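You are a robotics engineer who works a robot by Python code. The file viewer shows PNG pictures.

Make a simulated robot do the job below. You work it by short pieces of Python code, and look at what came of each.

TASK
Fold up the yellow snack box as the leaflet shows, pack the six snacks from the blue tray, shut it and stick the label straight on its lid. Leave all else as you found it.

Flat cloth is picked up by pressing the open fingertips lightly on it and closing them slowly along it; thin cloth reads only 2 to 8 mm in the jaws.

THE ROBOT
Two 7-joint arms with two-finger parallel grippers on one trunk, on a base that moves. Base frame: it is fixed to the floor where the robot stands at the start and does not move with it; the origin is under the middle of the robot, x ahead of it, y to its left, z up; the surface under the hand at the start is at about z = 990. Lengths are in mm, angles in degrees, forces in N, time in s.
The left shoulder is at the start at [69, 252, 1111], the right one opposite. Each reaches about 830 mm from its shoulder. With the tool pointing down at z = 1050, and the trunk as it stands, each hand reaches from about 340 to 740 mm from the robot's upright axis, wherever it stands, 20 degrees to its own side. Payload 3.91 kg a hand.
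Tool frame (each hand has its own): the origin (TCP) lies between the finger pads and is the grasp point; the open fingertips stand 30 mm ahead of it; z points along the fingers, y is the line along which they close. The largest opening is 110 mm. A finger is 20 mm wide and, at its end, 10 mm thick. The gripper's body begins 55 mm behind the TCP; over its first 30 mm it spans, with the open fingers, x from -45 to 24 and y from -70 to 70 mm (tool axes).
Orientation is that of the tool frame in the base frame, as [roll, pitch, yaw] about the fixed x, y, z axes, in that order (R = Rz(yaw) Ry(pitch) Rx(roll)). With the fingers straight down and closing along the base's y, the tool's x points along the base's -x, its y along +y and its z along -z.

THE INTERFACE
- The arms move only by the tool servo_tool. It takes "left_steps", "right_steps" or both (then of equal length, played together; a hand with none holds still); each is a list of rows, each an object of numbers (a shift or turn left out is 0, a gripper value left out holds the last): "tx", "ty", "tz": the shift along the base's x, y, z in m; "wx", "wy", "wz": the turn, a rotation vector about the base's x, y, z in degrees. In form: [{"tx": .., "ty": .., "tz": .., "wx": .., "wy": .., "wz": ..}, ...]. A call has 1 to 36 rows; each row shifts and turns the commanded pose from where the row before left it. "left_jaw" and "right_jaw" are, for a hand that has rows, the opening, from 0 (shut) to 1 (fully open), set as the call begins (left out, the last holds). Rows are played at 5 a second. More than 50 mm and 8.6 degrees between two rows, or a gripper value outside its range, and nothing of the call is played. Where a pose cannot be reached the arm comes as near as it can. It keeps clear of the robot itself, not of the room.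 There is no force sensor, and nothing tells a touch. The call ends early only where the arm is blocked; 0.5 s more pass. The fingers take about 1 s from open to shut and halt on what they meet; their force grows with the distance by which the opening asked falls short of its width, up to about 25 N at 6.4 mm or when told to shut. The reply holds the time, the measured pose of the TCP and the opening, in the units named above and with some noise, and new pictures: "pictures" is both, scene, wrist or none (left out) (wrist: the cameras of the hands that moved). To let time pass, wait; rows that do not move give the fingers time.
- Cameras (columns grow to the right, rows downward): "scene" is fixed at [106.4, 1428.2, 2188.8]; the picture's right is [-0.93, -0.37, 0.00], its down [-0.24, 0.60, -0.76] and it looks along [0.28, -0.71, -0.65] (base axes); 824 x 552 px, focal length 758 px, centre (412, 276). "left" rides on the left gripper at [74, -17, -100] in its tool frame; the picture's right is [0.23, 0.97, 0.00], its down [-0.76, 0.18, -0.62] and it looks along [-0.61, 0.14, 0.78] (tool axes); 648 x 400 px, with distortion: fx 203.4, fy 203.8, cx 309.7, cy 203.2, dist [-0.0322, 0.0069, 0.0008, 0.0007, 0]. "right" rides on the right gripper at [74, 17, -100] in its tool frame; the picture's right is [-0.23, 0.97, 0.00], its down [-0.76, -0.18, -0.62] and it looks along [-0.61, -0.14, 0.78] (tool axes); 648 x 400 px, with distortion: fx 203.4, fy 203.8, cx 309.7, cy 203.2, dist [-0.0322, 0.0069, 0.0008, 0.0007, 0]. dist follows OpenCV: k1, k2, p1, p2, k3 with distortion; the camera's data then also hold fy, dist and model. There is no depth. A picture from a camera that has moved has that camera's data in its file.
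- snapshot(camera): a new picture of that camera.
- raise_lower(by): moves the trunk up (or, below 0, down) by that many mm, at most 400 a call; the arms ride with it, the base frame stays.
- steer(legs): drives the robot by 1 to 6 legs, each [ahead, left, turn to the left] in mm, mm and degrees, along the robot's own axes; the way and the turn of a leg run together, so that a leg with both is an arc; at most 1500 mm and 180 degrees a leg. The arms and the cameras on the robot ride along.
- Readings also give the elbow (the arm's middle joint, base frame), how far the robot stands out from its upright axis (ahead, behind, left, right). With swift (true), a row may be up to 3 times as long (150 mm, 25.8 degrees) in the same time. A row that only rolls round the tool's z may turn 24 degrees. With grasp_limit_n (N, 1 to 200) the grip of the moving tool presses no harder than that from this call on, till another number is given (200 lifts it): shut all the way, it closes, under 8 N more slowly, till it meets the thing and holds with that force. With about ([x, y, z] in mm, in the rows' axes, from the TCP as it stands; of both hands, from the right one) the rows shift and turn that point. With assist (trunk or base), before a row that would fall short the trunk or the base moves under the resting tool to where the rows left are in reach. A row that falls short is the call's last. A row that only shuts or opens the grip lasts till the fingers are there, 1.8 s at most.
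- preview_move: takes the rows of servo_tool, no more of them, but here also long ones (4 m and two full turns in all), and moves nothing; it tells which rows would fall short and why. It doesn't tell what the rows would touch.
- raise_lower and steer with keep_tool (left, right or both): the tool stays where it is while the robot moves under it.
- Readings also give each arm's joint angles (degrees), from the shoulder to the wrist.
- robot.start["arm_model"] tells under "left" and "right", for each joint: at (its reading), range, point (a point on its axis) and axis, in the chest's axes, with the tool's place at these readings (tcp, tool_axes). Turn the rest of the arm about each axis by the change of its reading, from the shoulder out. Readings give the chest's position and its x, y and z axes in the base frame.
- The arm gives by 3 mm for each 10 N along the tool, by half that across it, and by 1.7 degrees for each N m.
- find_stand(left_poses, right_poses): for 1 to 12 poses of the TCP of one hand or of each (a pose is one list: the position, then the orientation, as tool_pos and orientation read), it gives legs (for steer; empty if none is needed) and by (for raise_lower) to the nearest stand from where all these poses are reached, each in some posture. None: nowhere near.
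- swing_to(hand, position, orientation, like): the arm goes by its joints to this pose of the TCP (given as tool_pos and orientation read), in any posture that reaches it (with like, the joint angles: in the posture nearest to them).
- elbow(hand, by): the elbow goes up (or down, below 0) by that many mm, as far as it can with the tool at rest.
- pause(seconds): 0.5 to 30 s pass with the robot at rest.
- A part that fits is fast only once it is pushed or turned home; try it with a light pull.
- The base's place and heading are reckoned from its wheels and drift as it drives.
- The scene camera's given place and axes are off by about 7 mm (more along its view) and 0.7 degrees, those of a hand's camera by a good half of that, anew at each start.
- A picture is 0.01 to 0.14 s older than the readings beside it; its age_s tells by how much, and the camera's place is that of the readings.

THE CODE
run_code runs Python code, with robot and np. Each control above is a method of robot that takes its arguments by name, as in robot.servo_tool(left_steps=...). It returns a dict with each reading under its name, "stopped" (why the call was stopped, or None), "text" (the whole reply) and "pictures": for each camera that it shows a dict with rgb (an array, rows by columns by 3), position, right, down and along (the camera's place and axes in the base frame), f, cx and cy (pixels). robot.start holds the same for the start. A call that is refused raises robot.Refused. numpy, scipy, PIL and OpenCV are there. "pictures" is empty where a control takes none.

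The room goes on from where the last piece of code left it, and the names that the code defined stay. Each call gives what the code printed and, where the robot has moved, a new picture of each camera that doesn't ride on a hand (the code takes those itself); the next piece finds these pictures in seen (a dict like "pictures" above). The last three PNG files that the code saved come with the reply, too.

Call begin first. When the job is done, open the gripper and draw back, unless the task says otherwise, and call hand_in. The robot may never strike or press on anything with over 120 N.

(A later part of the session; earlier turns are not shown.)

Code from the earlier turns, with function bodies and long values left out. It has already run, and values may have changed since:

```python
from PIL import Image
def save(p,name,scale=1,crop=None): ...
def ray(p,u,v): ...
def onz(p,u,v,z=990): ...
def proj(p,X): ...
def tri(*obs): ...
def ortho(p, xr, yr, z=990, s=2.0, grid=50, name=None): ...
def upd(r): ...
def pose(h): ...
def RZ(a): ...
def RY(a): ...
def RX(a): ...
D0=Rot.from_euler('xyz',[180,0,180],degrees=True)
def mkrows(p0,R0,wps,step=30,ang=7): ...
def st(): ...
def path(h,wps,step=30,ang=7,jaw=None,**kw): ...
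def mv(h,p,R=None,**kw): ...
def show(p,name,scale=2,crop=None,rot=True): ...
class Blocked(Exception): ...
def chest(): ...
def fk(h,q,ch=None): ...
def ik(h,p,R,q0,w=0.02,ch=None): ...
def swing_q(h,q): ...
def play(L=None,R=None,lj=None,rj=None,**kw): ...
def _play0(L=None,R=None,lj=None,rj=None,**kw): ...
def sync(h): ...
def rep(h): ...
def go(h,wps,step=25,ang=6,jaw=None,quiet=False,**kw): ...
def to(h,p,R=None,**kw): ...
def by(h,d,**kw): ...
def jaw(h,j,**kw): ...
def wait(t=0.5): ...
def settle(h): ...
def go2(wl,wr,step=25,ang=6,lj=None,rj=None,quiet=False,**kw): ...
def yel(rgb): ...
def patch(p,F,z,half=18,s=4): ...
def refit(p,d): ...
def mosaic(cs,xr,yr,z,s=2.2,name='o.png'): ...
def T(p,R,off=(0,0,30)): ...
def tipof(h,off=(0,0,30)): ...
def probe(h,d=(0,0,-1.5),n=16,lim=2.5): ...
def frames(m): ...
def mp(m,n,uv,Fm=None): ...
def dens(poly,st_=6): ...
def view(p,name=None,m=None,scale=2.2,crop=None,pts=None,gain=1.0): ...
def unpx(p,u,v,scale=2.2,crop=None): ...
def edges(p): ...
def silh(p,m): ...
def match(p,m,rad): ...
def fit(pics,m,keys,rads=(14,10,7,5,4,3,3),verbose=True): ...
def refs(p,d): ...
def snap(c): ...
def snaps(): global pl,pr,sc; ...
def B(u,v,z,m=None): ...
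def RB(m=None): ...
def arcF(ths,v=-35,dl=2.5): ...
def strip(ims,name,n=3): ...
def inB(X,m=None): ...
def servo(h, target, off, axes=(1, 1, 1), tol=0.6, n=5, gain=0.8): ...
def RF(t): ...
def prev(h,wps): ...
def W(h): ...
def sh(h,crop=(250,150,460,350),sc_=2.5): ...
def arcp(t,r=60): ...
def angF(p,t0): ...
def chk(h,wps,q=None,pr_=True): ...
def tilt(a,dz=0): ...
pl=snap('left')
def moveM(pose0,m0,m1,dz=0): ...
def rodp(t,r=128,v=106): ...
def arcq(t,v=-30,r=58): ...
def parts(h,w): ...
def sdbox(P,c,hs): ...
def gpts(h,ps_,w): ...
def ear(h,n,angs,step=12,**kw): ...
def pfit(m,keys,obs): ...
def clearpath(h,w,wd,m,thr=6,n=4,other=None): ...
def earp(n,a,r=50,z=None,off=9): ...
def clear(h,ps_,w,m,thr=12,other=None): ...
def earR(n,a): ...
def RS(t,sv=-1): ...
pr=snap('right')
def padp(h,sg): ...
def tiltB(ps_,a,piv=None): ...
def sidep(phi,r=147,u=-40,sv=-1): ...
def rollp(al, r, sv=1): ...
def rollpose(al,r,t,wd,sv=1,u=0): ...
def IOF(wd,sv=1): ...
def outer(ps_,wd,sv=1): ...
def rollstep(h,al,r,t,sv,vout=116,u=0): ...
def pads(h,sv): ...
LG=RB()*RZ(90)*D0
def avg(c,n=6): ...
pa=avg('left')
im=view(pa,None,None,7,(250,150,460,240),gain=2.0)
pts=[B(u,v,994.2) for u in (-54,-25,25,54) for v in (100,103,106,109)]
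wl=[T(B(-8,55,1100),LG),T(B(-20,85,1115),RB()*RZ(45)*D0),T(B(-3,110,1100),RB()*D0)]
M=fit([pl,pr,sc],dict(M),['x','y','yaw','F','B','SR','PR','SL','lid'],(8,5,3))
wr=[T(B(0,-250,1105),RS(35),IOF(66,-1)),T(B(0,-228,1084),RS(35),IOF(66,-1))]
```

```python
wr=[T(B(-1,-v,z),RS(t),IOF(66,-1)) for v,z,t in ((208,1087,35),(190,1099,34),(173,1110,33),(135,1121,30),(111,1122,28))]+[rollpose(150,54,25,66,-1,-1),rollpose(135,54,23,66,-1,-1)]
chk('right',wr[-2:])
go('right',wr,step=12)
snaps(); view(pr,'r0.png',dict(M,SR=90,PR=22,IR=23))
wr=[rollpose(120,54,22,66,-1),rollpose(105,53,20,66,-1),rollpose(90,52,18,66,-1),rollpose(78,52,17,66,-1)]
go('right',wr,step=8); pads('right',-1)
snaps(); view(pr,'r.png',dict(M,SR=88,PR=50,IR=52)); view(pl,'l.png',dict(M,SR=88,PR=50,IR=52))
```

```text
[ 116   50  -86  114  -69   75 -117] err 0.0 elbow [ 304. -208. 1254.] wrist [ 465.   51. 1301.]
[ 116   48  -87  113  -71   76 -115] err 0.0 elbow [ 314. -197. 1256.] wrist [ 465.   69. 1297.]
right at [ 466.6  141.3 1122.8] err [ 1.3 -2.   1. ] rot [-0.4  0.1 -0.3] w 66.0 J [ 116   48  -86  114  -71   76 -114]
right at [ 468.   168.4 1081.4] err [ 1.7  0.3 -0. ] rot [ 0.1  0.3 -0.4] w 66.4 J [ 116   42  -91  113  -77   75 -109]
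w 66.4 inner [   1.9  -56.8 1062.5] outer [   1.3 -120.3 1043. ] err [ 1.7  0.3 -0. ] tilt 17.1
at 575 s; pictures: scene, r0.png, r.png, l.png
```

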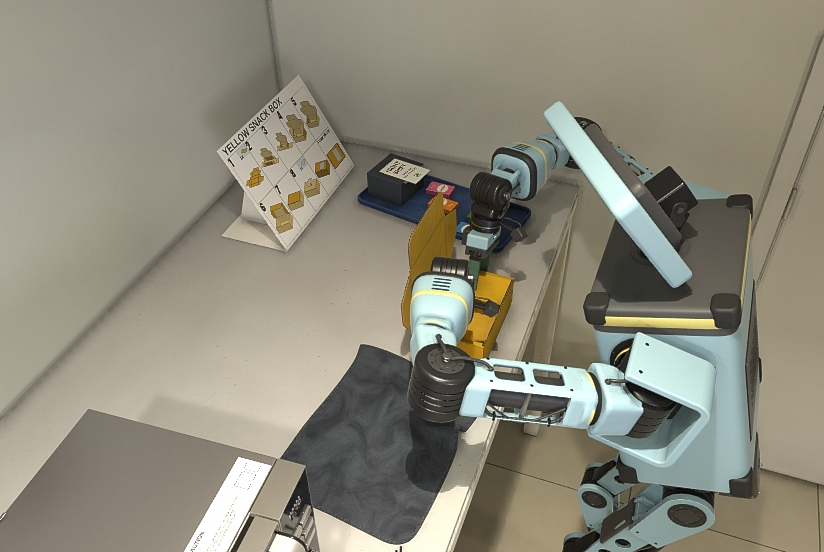

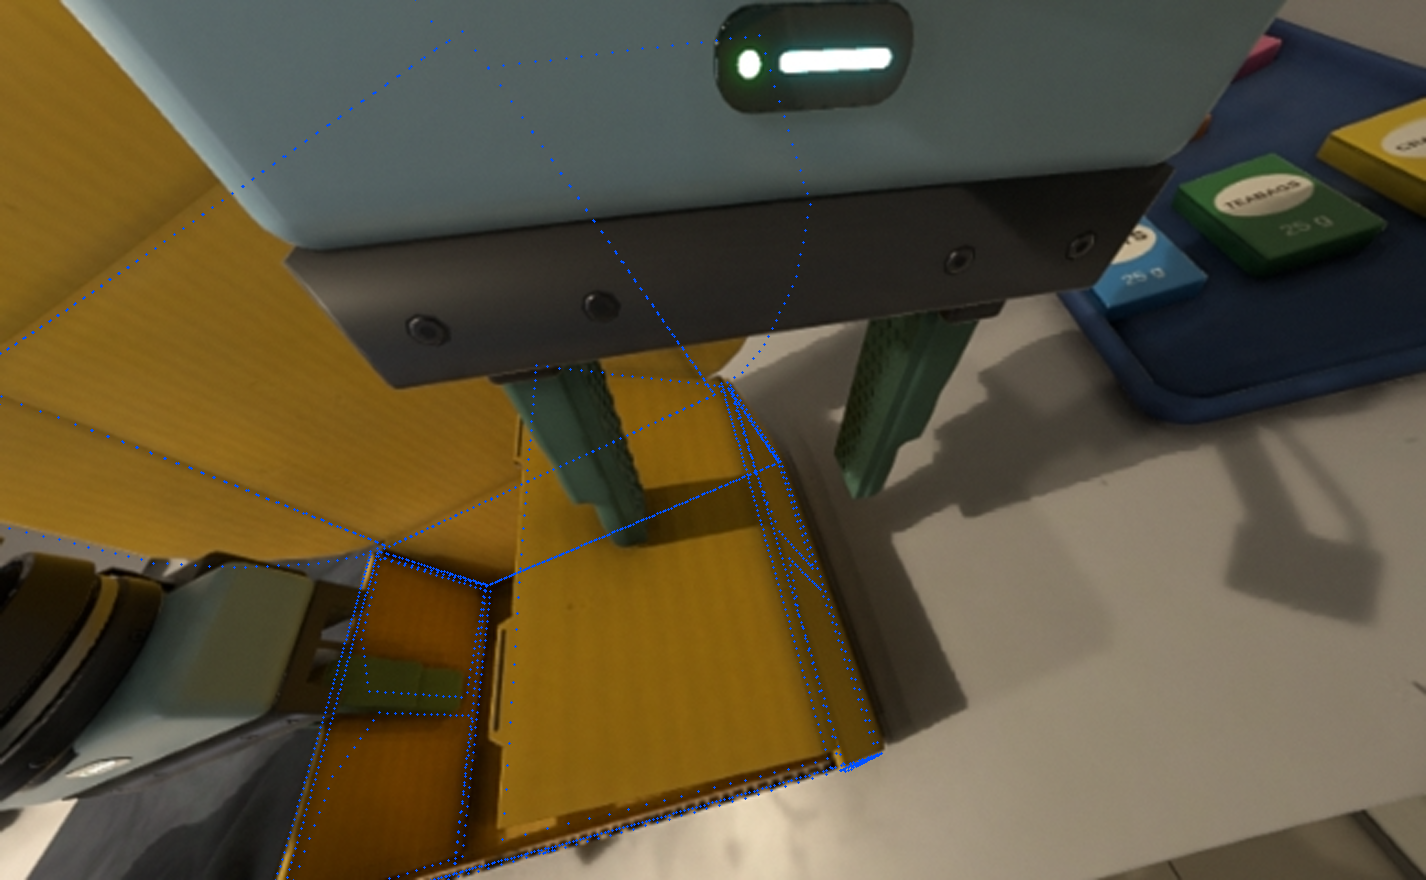

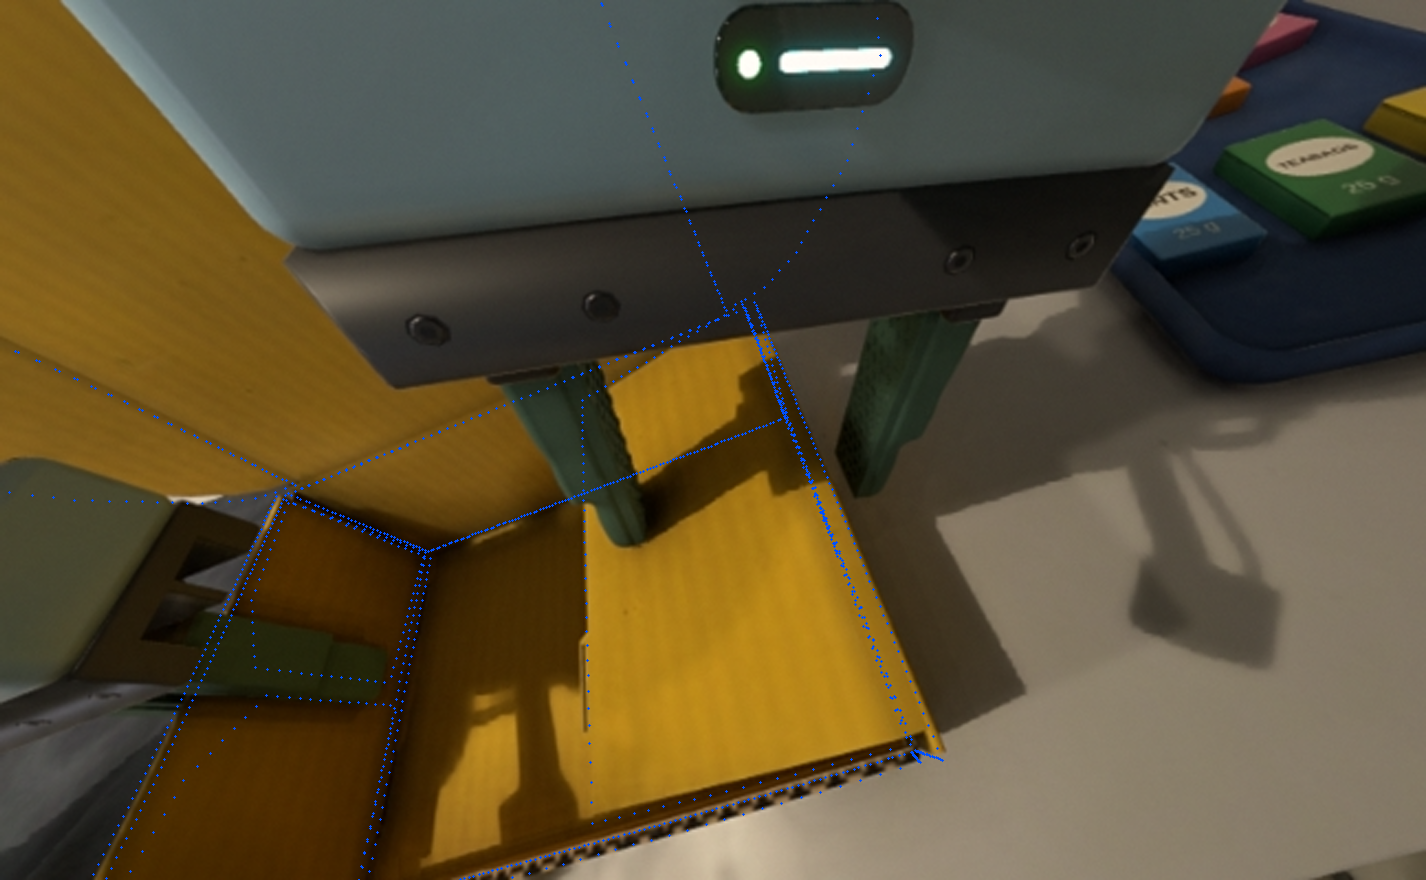

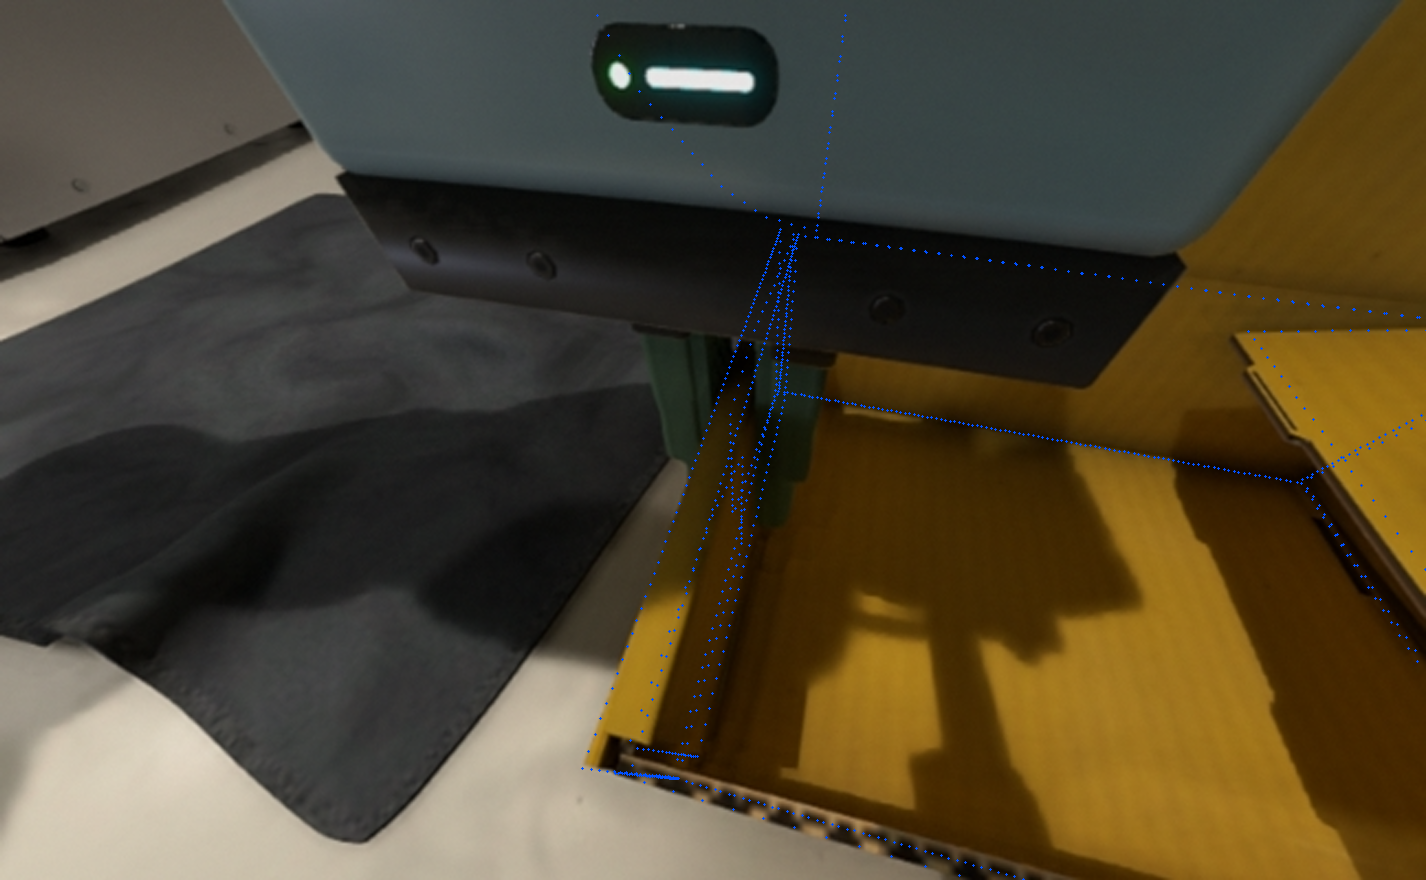

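```python
for a in ((65,53,15),(55,54,13),(45,55,12),(35,56,10),(27,57,7),(20,57,3)):
    rollstep('right',*a,-1,vout=115)
snaps(); view(pr,'r.png',None,3.5,(200,100,500,400),gain=1.3)
```

```text
65 w 55.7/57.0 inner [   0.3  -61.3 1050. ] outer [  -0.1 -115.2 1035.8] err [ 0.2 -0.7 -0.4]
55 w 53.6/52.8 inner [   1.   -64.2 1042. ] outer [   0.6 -116.4 1029.8] err [ 0.9 -1.1 -0.2]
45 w 47.7/47.3 inner [   1.4  -68.2 1033.6] outer [   1.2 -114.9 1023.7] err [ 1.3  0.3 -0.4]
35 w 41.2/40.2 inner [   1.5  -75.5 1027.9] outer [   1.3 -116.1 1020.9] err [ 1.5 -0.5  1.1]
27 w 32.3/33.7 inner [  -0.   -83.4 1022.4] outer [  -0.2 -115.5 1018.6] err [ 0.1 -1.1  0.8]
20 w 27.8/27.2 inner [   1.6  -87.1 1018.9] outer [   1.5 -114.9 1017.4] err [1.5 0.4 0. ]
at 584 s; pictures: scene, r.png
```

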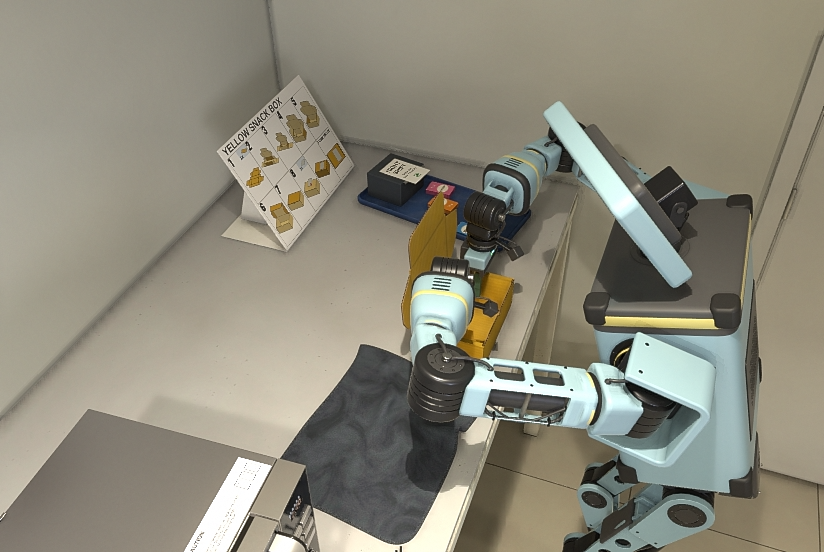

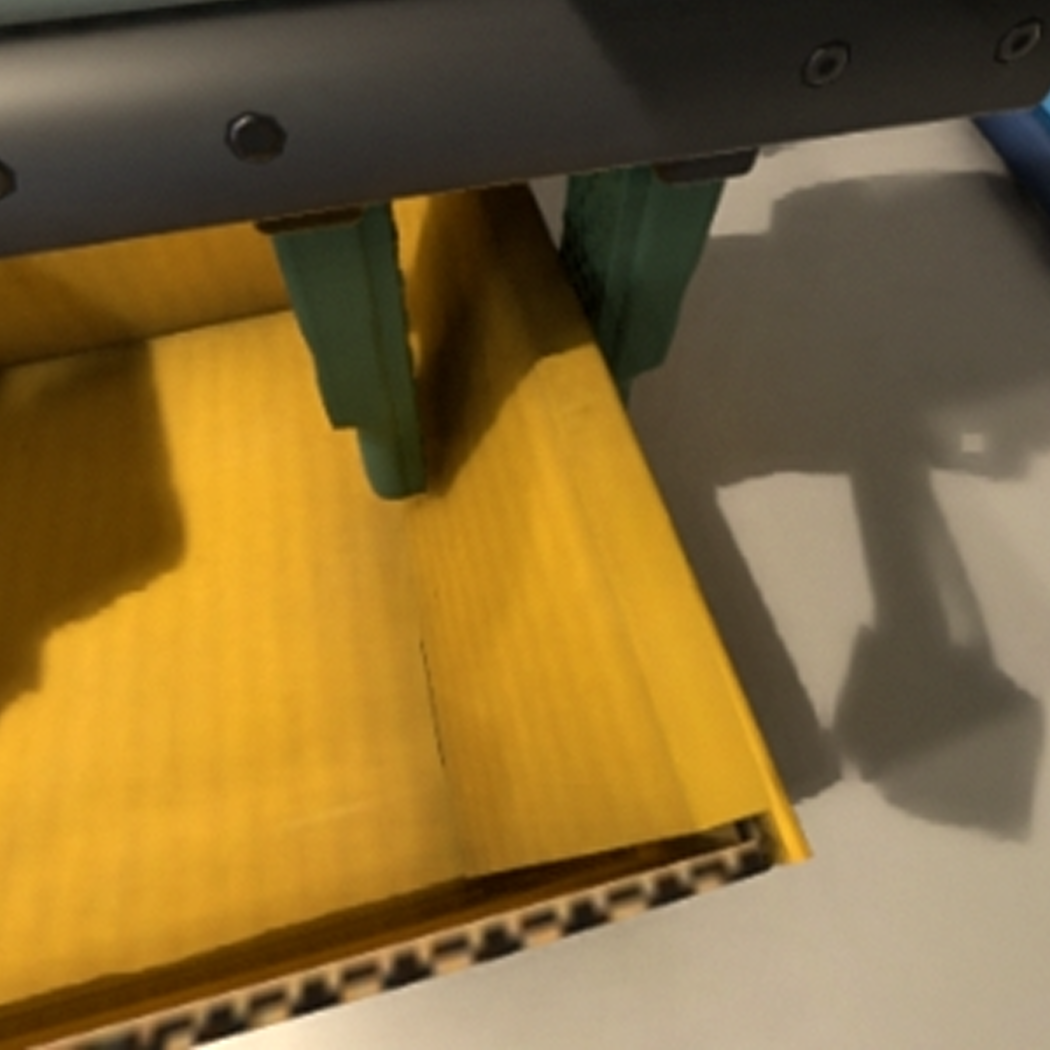

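```python
go('right',[T(B(0,-103.5,1018.5),RS(4))],step=3,ang=2,quiet=True); pads('right',-1)
jaw('right',20/110); pads('right',-1)
go('right',[T(B(0,-106.5,1019),RS(6))],step=3,ang=2,quiet=True); pads('right',-1)
jaw('right',0); pads('right',-1)
for v,z,t in ((107.5,1019.5,6),(108.5,1019.5,3),(109,1019,1),(109,1018.5,0)):
    go('right',[T(B(0,-v,z),RS(t))],step=3,ang=2,quiet=True); pads('right',-1)
pads('left',1)
snaps(); view(pr,'r.png',None,3.5,(200,100,500,400),gain=1.2); view(pl,'l.png',None)
```

```text
w 27.8 inner [   1.8  -89.2 1019.9] outer [   1.6 -117.  1018. ] err [1.8 0.4 0.5] tilt 4.0
w 24.0 inner [   1.8  -91.6 1020.3] outer [   1.6 -115.6 1018.6] err [ 1.7 -0.1  1. ] tilt 4.0
w 23.9 inner [   0.5  -92.5 1020.4] outer [   0.5 -116.3 1017.9] err [0.5 2.  0.2] tilt 6.1
w 22.3 inner [   0.5  -94.6 1021.4] outer [   0.5 -116.8 1018.8] err [0.5 0.5 1.1] tilt 6.5
w 21.5 inner [   0.5  -95.4 1021.9] outer [   0.5 -116.7 1019.5] err [0.6 1.1 1.2] tilt 6.6
w 21.3 inner [   1.6  -96.2 1021.2] outer [   1.5 -117.4 1019.7] err [1.6 1.2 0.9] tilt 4.0
w 20.9 inner [   0.3  -97.4 1020.1] outer [   0.3 -118.3 1019.4] err [0.3 0.6 0.7] tilt 2.0
w 21.0 inner [   0.5  -97.5 1020.1] outer [   0.5 -118.5 1019.7] err [0.5 0.4 1.4] tilt 1.2
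w 9.0 inner [   0.9  102.7 1015.5] outer [   0.9  111.7 1015.5] err [ 0.8 -1.8  2.5] tilt -0.0
at 589 s; pictures: scene, r.png, l.png
```

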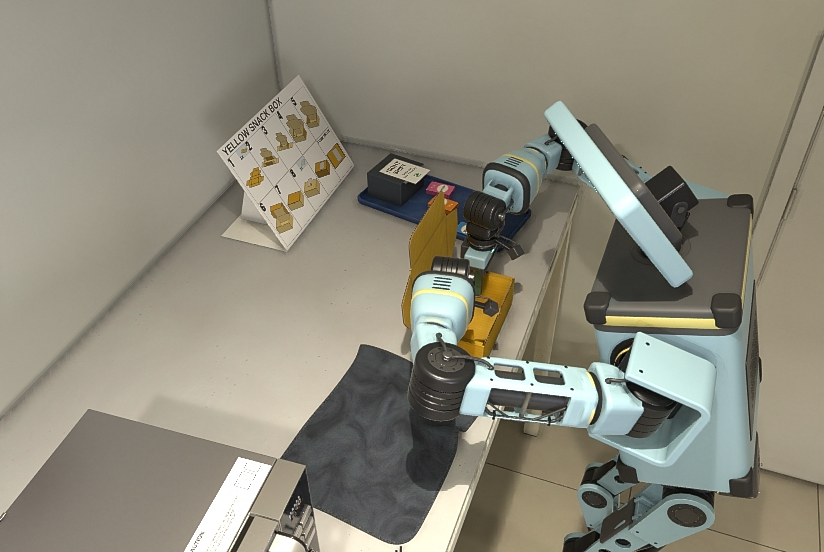

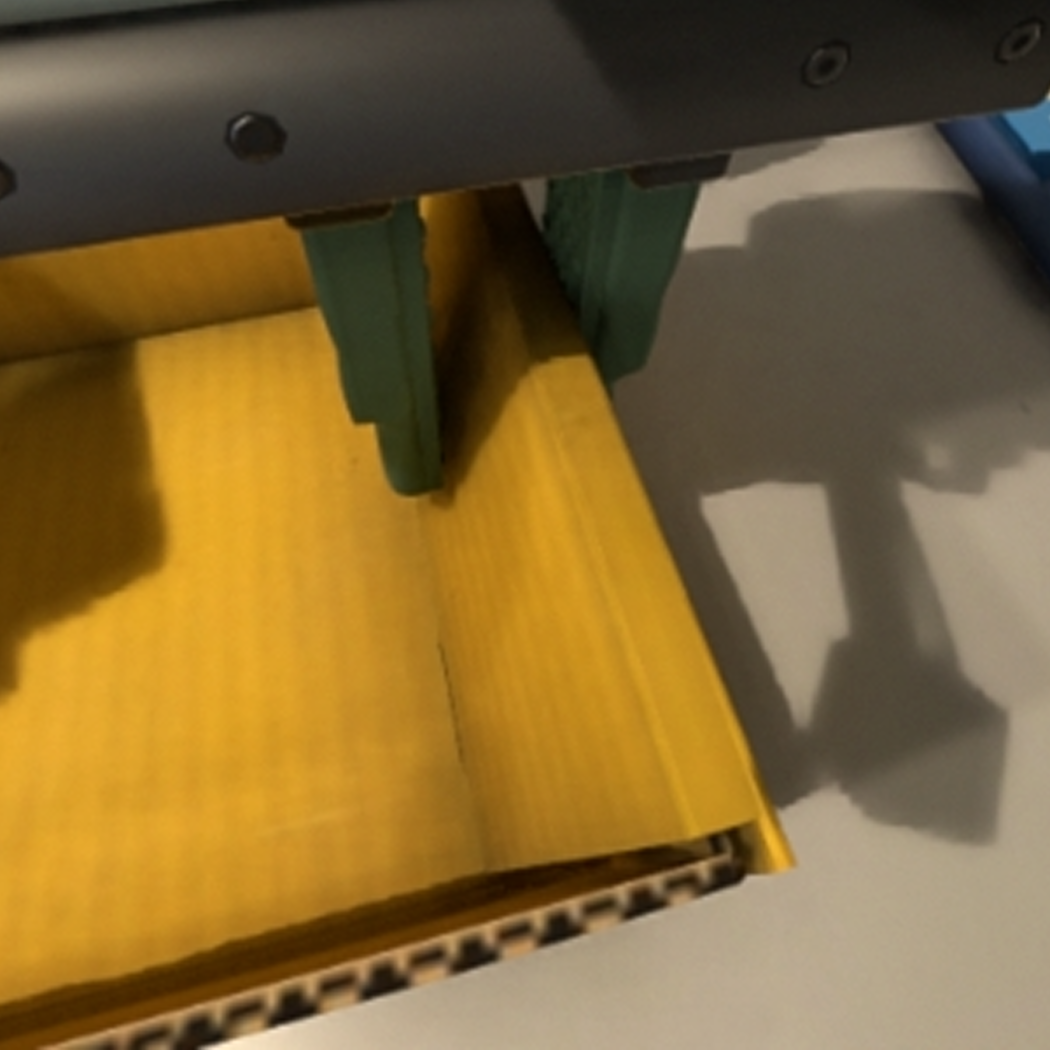

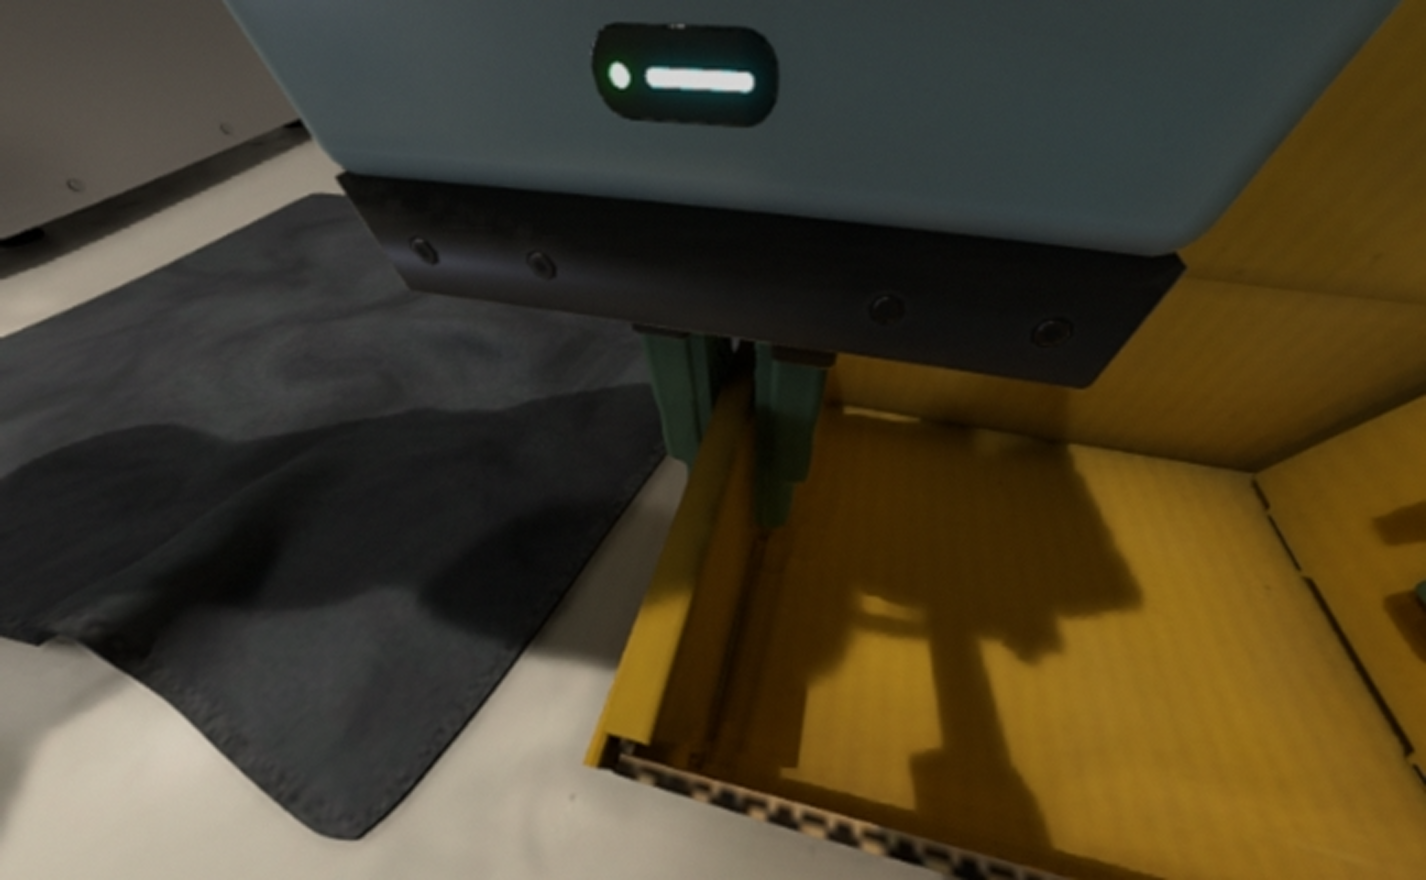

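```python
pa=avg('left'); view(pa,'l0.png',None,7,(540,180,648,380),gain=1.5)
for v,z,t in ((108,1020,3),(108,1020.5,6),(108,1021,9)):
    go('right',[T(B(0,-v,z),RS(t))],step=3,ang=2,quiet=True); pads('right',-1)
pads('left',1)
snaps(); view(pr,'r.png',None,3.5,(200,100,500,400),gain=1.2)
```

```text
w 16.0 inner [   1.1 -100.7 1021.6] outer [   1.  -116.7 1020.7] err [ 1.  -0.7  1.1] tilt 3.1
w 13.5 inner [   1.  -103.4 1021.7] outer [   1.  -116.8 1020.4] err [ 1.  -1.8  0.6] tilt 5.4
w 14.5 inner [   0.2 -102.  1023.2] outer [   0.1 -116.4 1021.3] err [ 0.2 -0.3  1.4] tilt 7.3
w 9.0 inner [  -0.2  104.4 1013.9] outer [  -0.2  113.4 1013.9] err [-0.3 -0.1  0.9] tilt -0.0
at 591 s; pictures: scene, l0.png, r.png
```

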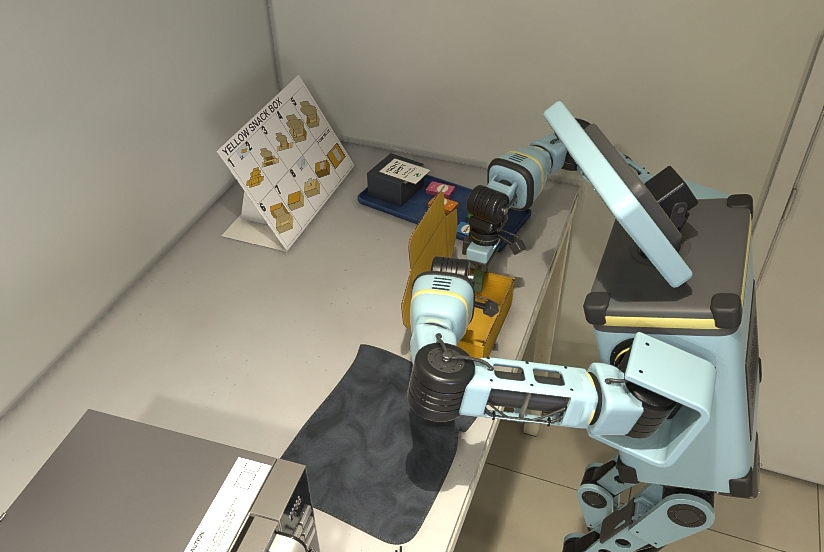

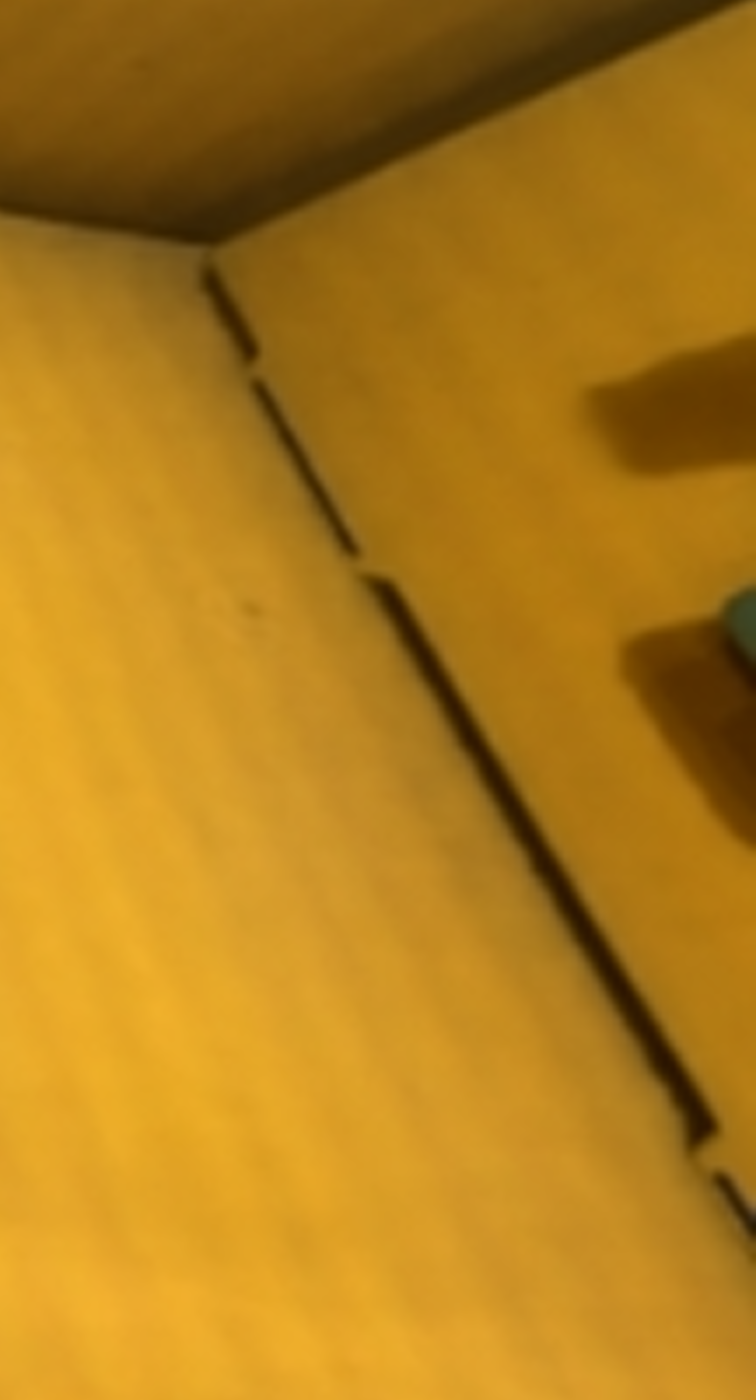

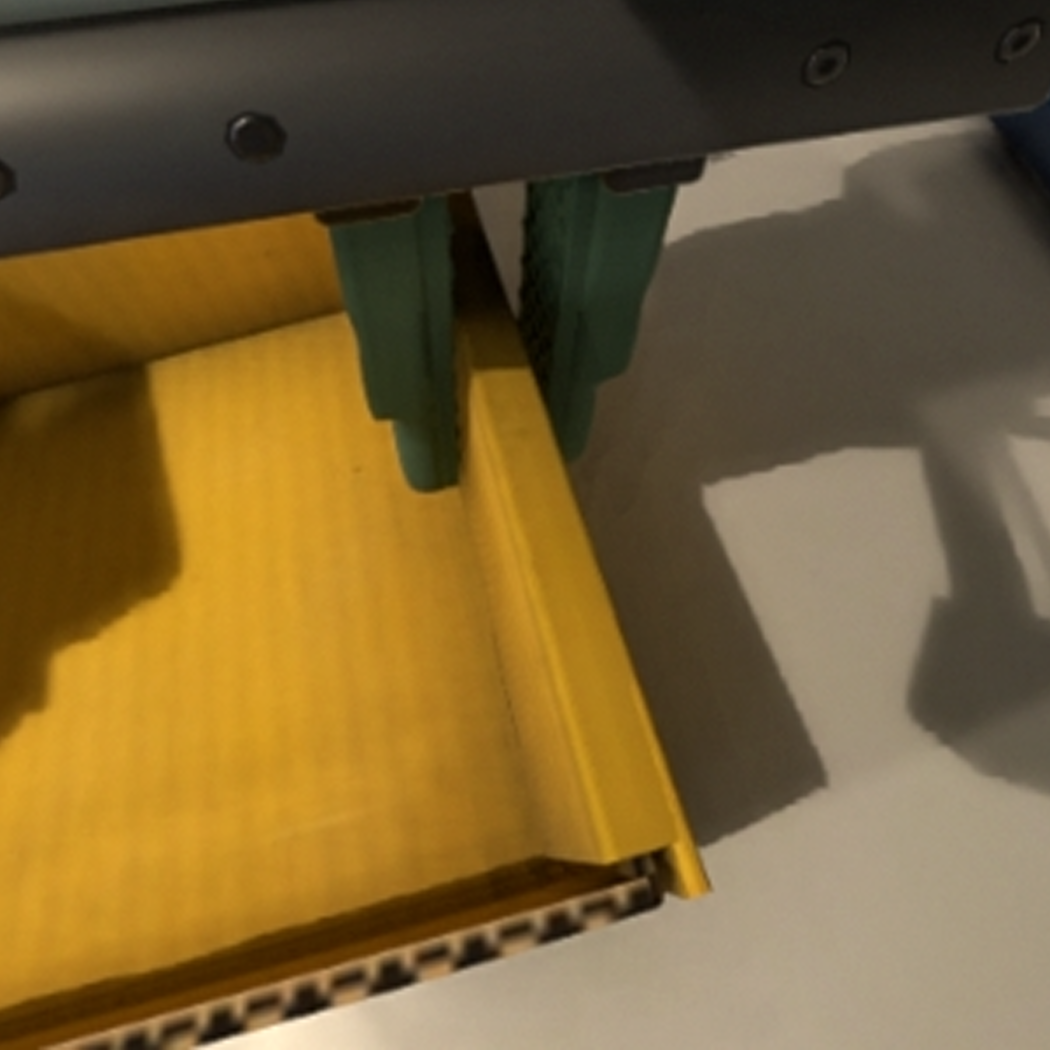

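```python
pa=avg('left'); i0=view(pa,None,None,6,(540,180,648,380),gain=1.5)
for v,z,t in ((108.5,1021,5),(109.5,1020.5,3),(110,1020,1),(110,1019.5,0)):
    go('right',[T(B(0,-v,z),RS(t))],step=3,ang=2,quiet=True); pads('right',-1)
pads('left',1)
pa=avg('left'); i1=view(pa,None,None,6,(540,180,648,380),gain=1.5)
Image.fromarray(np.hstack([i0,i1])).save('l0.png')
snaps(); view(pr,'r.png',None,3.5,(200,100,500,400),gain=1.2)
```

```text
w 13.4 inner [   0.8 -103.1 1022. ] outer [   0.8 -116.5 1020.8] err [ 0.8 -1.4  0.4] tilt 5.2
w 13.4 inner [   1.9 -102.1 1021.8] outer [   1.9 -115.5 1021.1] err [1.9 0.6 0.9] tilt 3.2
w 9.5 inner [   1.8 -105.7 1021.7] outer [   1.8 -115.2 1021.5] err [ 1.9 -0.4  1.6] tilt 0.8
w 8.6 inner [   1.9 -106.7 1021.5] outer [   1.9 -115.3 1021.5] err [ 1.9 -0.9  2. ] tilt -0.2
w 9.0 inner [  -0.2  104.6 1013.9] outer [  -0.2  113.6 1013.9] err [-0.3  0.1  0.9] tilt -0.0
at 594 s; pictures: scene, l0.png, r.png
```

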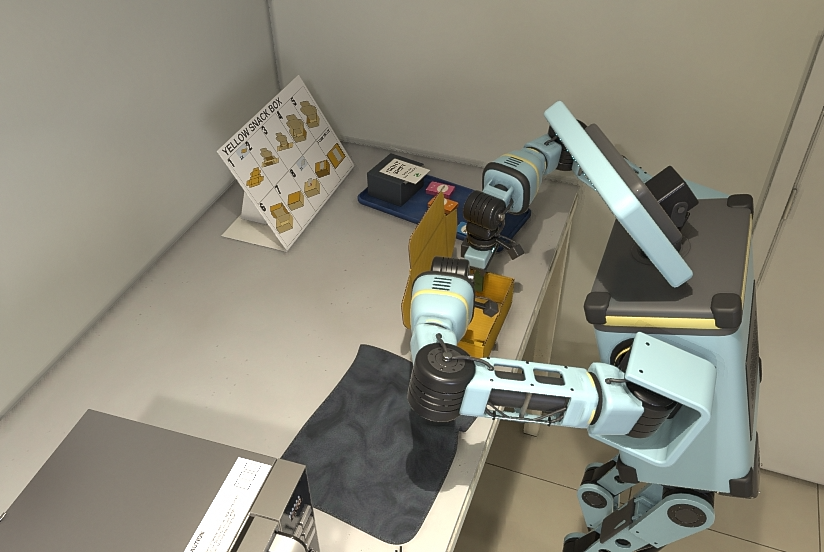

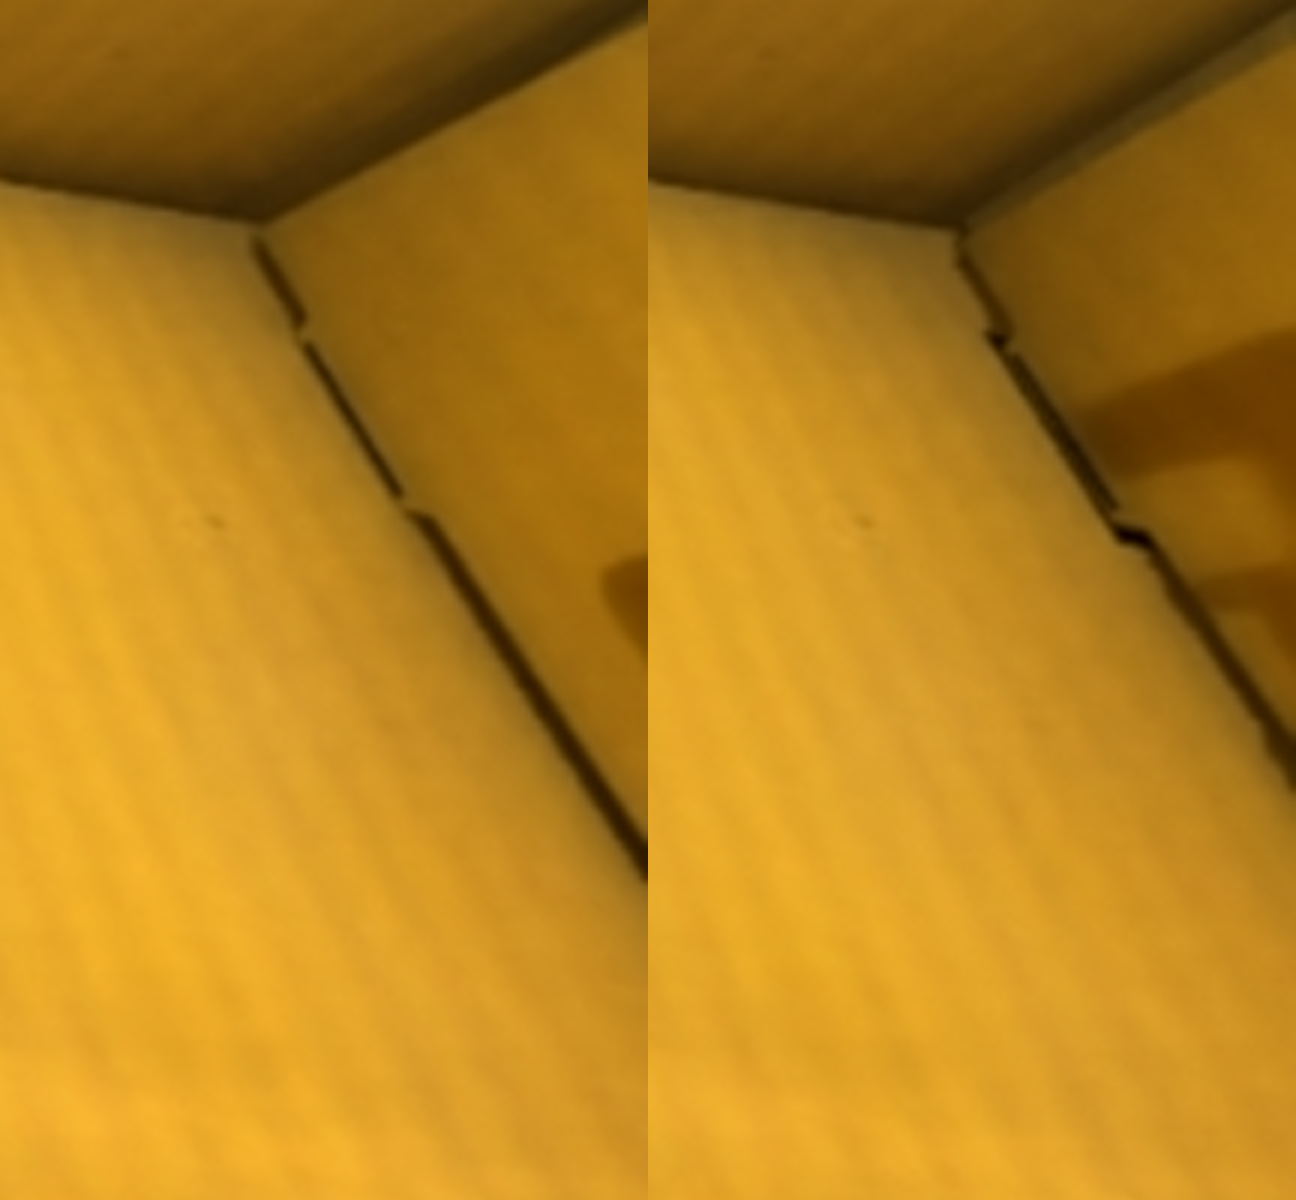

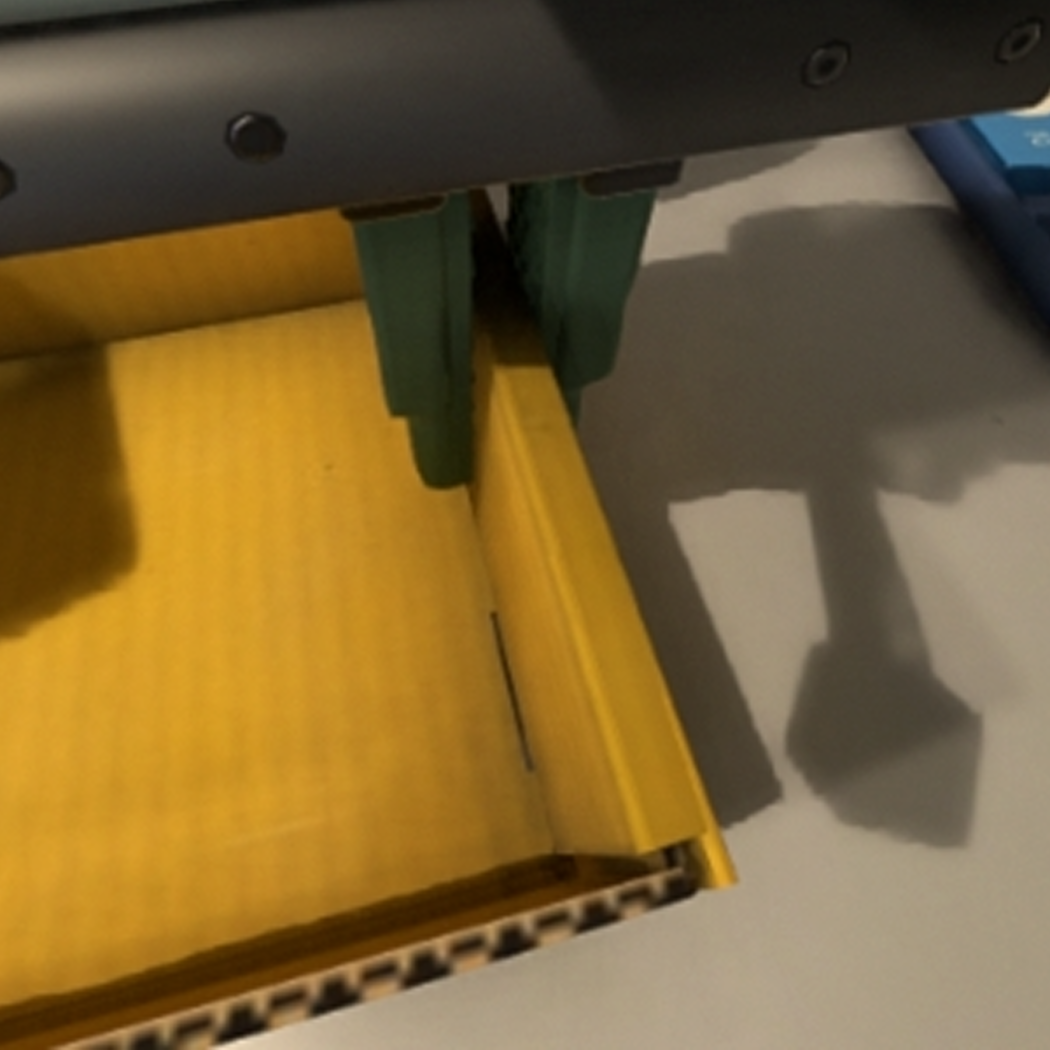

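```python
jaw('right',26/110); pads('right',-1)
pa=avg('left'); i2=view(pa,None,None,6,(560,200,648,340),gain=1.5)
go('right',[T(B(0,-110,1090),RB()*D0)],step=15,quiet=True)
jaw('right',0)
for z in (1080,1076,1074,1072,1070,1068,1066):
    go('right',[T(B(0,-110,z),RB()*D0)],step=3,quiet=True); print(z,np.round(inB(tipof('right')),1))
pa=avg('left'); i3=view(pa,None,None,6,(560,200,648,340),gain=1.5)
go('right',[T(B(0,-110,1095),RB()*D0)],step=15,quiet=True)
pa=avg('left'); i4=view(pa,None,None,6,(560,200,648,340),gain=1.5)
Image.fromarray(np.hstack([i2,i3,i4])).save('l0.png')
snaps(); view(pr,'r.png',None)
```

```text
w 25.5 inner [   1.2  -99.7 1018. ] outer [   1.2 -125.2 1018. ] err [ 1.2 -2.3 -1.5] tilt -0.2
1080 [   2.2 -111.  1080.3]
1076 [   0.6 -110.9 1074.8]
1074 [   0.4 -110.4 1073.1]
1072 [   0.6 -110.7 1071.7]
1070 [   0.6 -110.4 1071.5]
1068 [   0.6 -110.2 1071.4]
1066 [   0.4 -111.1 1071.3]
at 602 s; pictures: scene, l0.png, r.png
```

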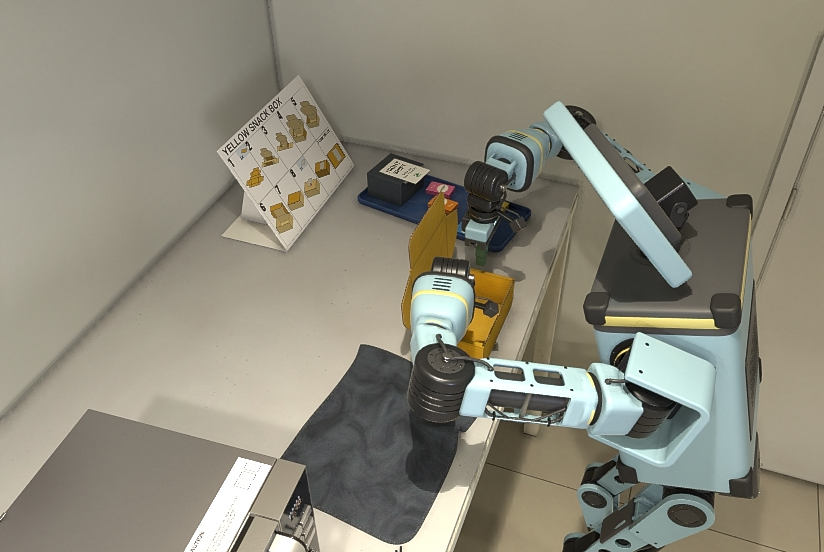

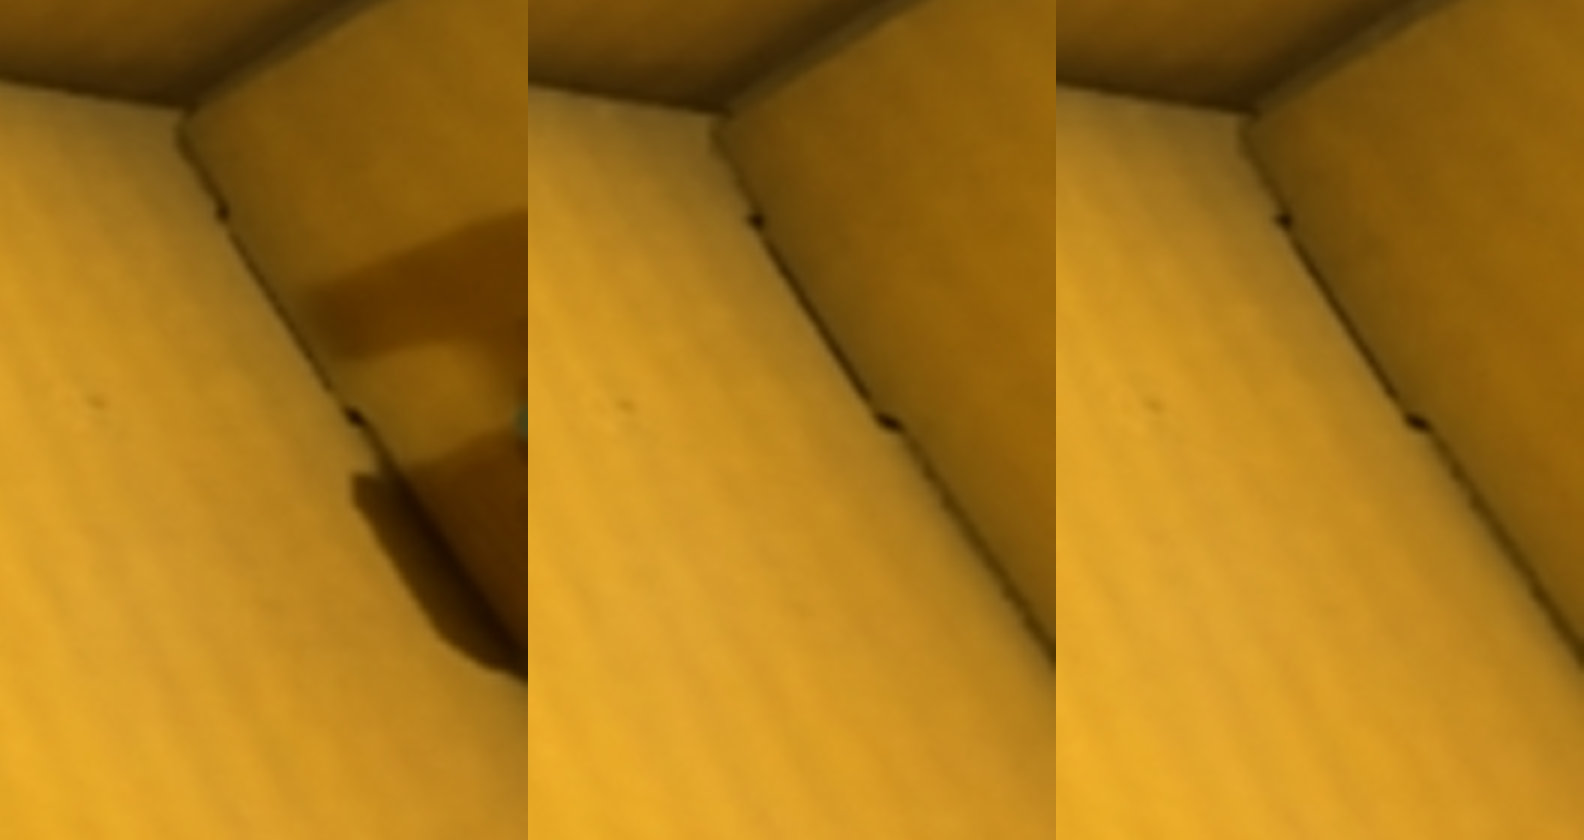

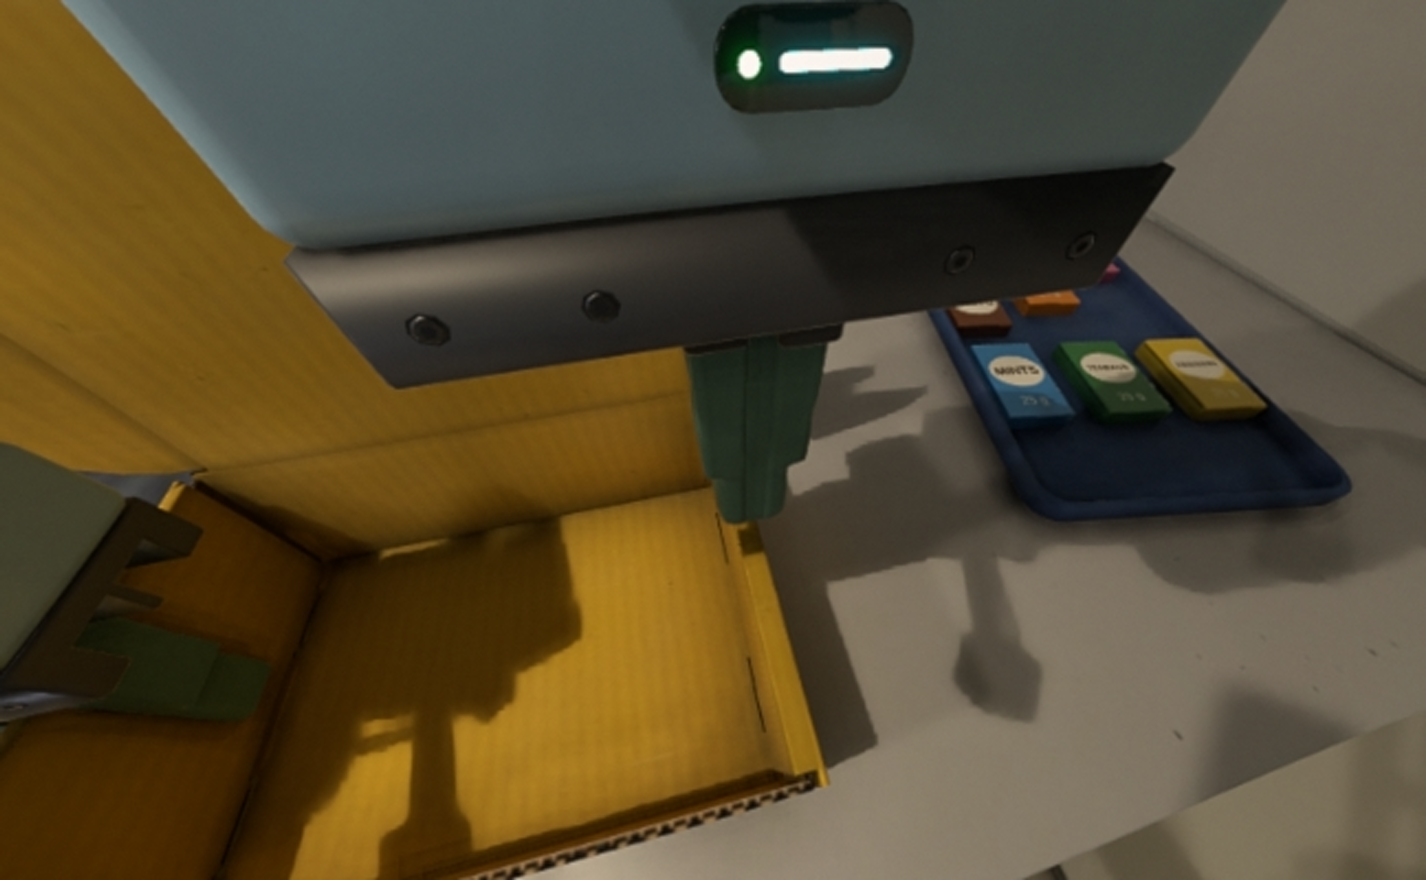

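```python
jaw('left',26/110); pads('left',1)
go('left',[T(B(0,109,1090),RB()*D0)],step=15,quiet=True)
jaw('left',0)
go('right',[T(B(0,-70,1090),RB()*D0),T(B(-10,-60,1030),RB()*D0)],step=15,quiet=True)
pa=avg('right'); i0=view(pa,None,None,6,(0,190,130,400),gain=2.2)
for z in (1080,1076,1074,1072,1070,1068,1066):
    go('left',[T(B(0,109,z),RB()*D0)],step=3,quiet=True); print(z,np.round(inB(tipof('left')),1))
go('left',[T(B(0,109,1100),RB()*D0)],step=15,quiet=True)
pa=avg('right'); i1=view(pa,None,None,6,(0,190,130,400),gain=2.2)
Image.fromarray(np.hstack([i0,i1])).save('l0.png')
view(pa,'r.png',None);
```

```text
w 25.9 inner [   0.7   97.3 1013.3] outer [   0.7  123.2 1013.3] err [0.6 1.2 0.3] tilt -0.1
1080 [  -0.1  108.6 1080.2]
1076 [   1.2  109.8 1075.7]
1074 [   0.2  108.9 1073.5]
1072 [   0.2  108.8 1073.2]
1070 [   0.3  108.7 1073. ]
1068 [   0.5  109.4 1072.6]
1066 [   0.5  109.3 1072.5]
at 611 s; pictures: scene, l0.png, r.png
```

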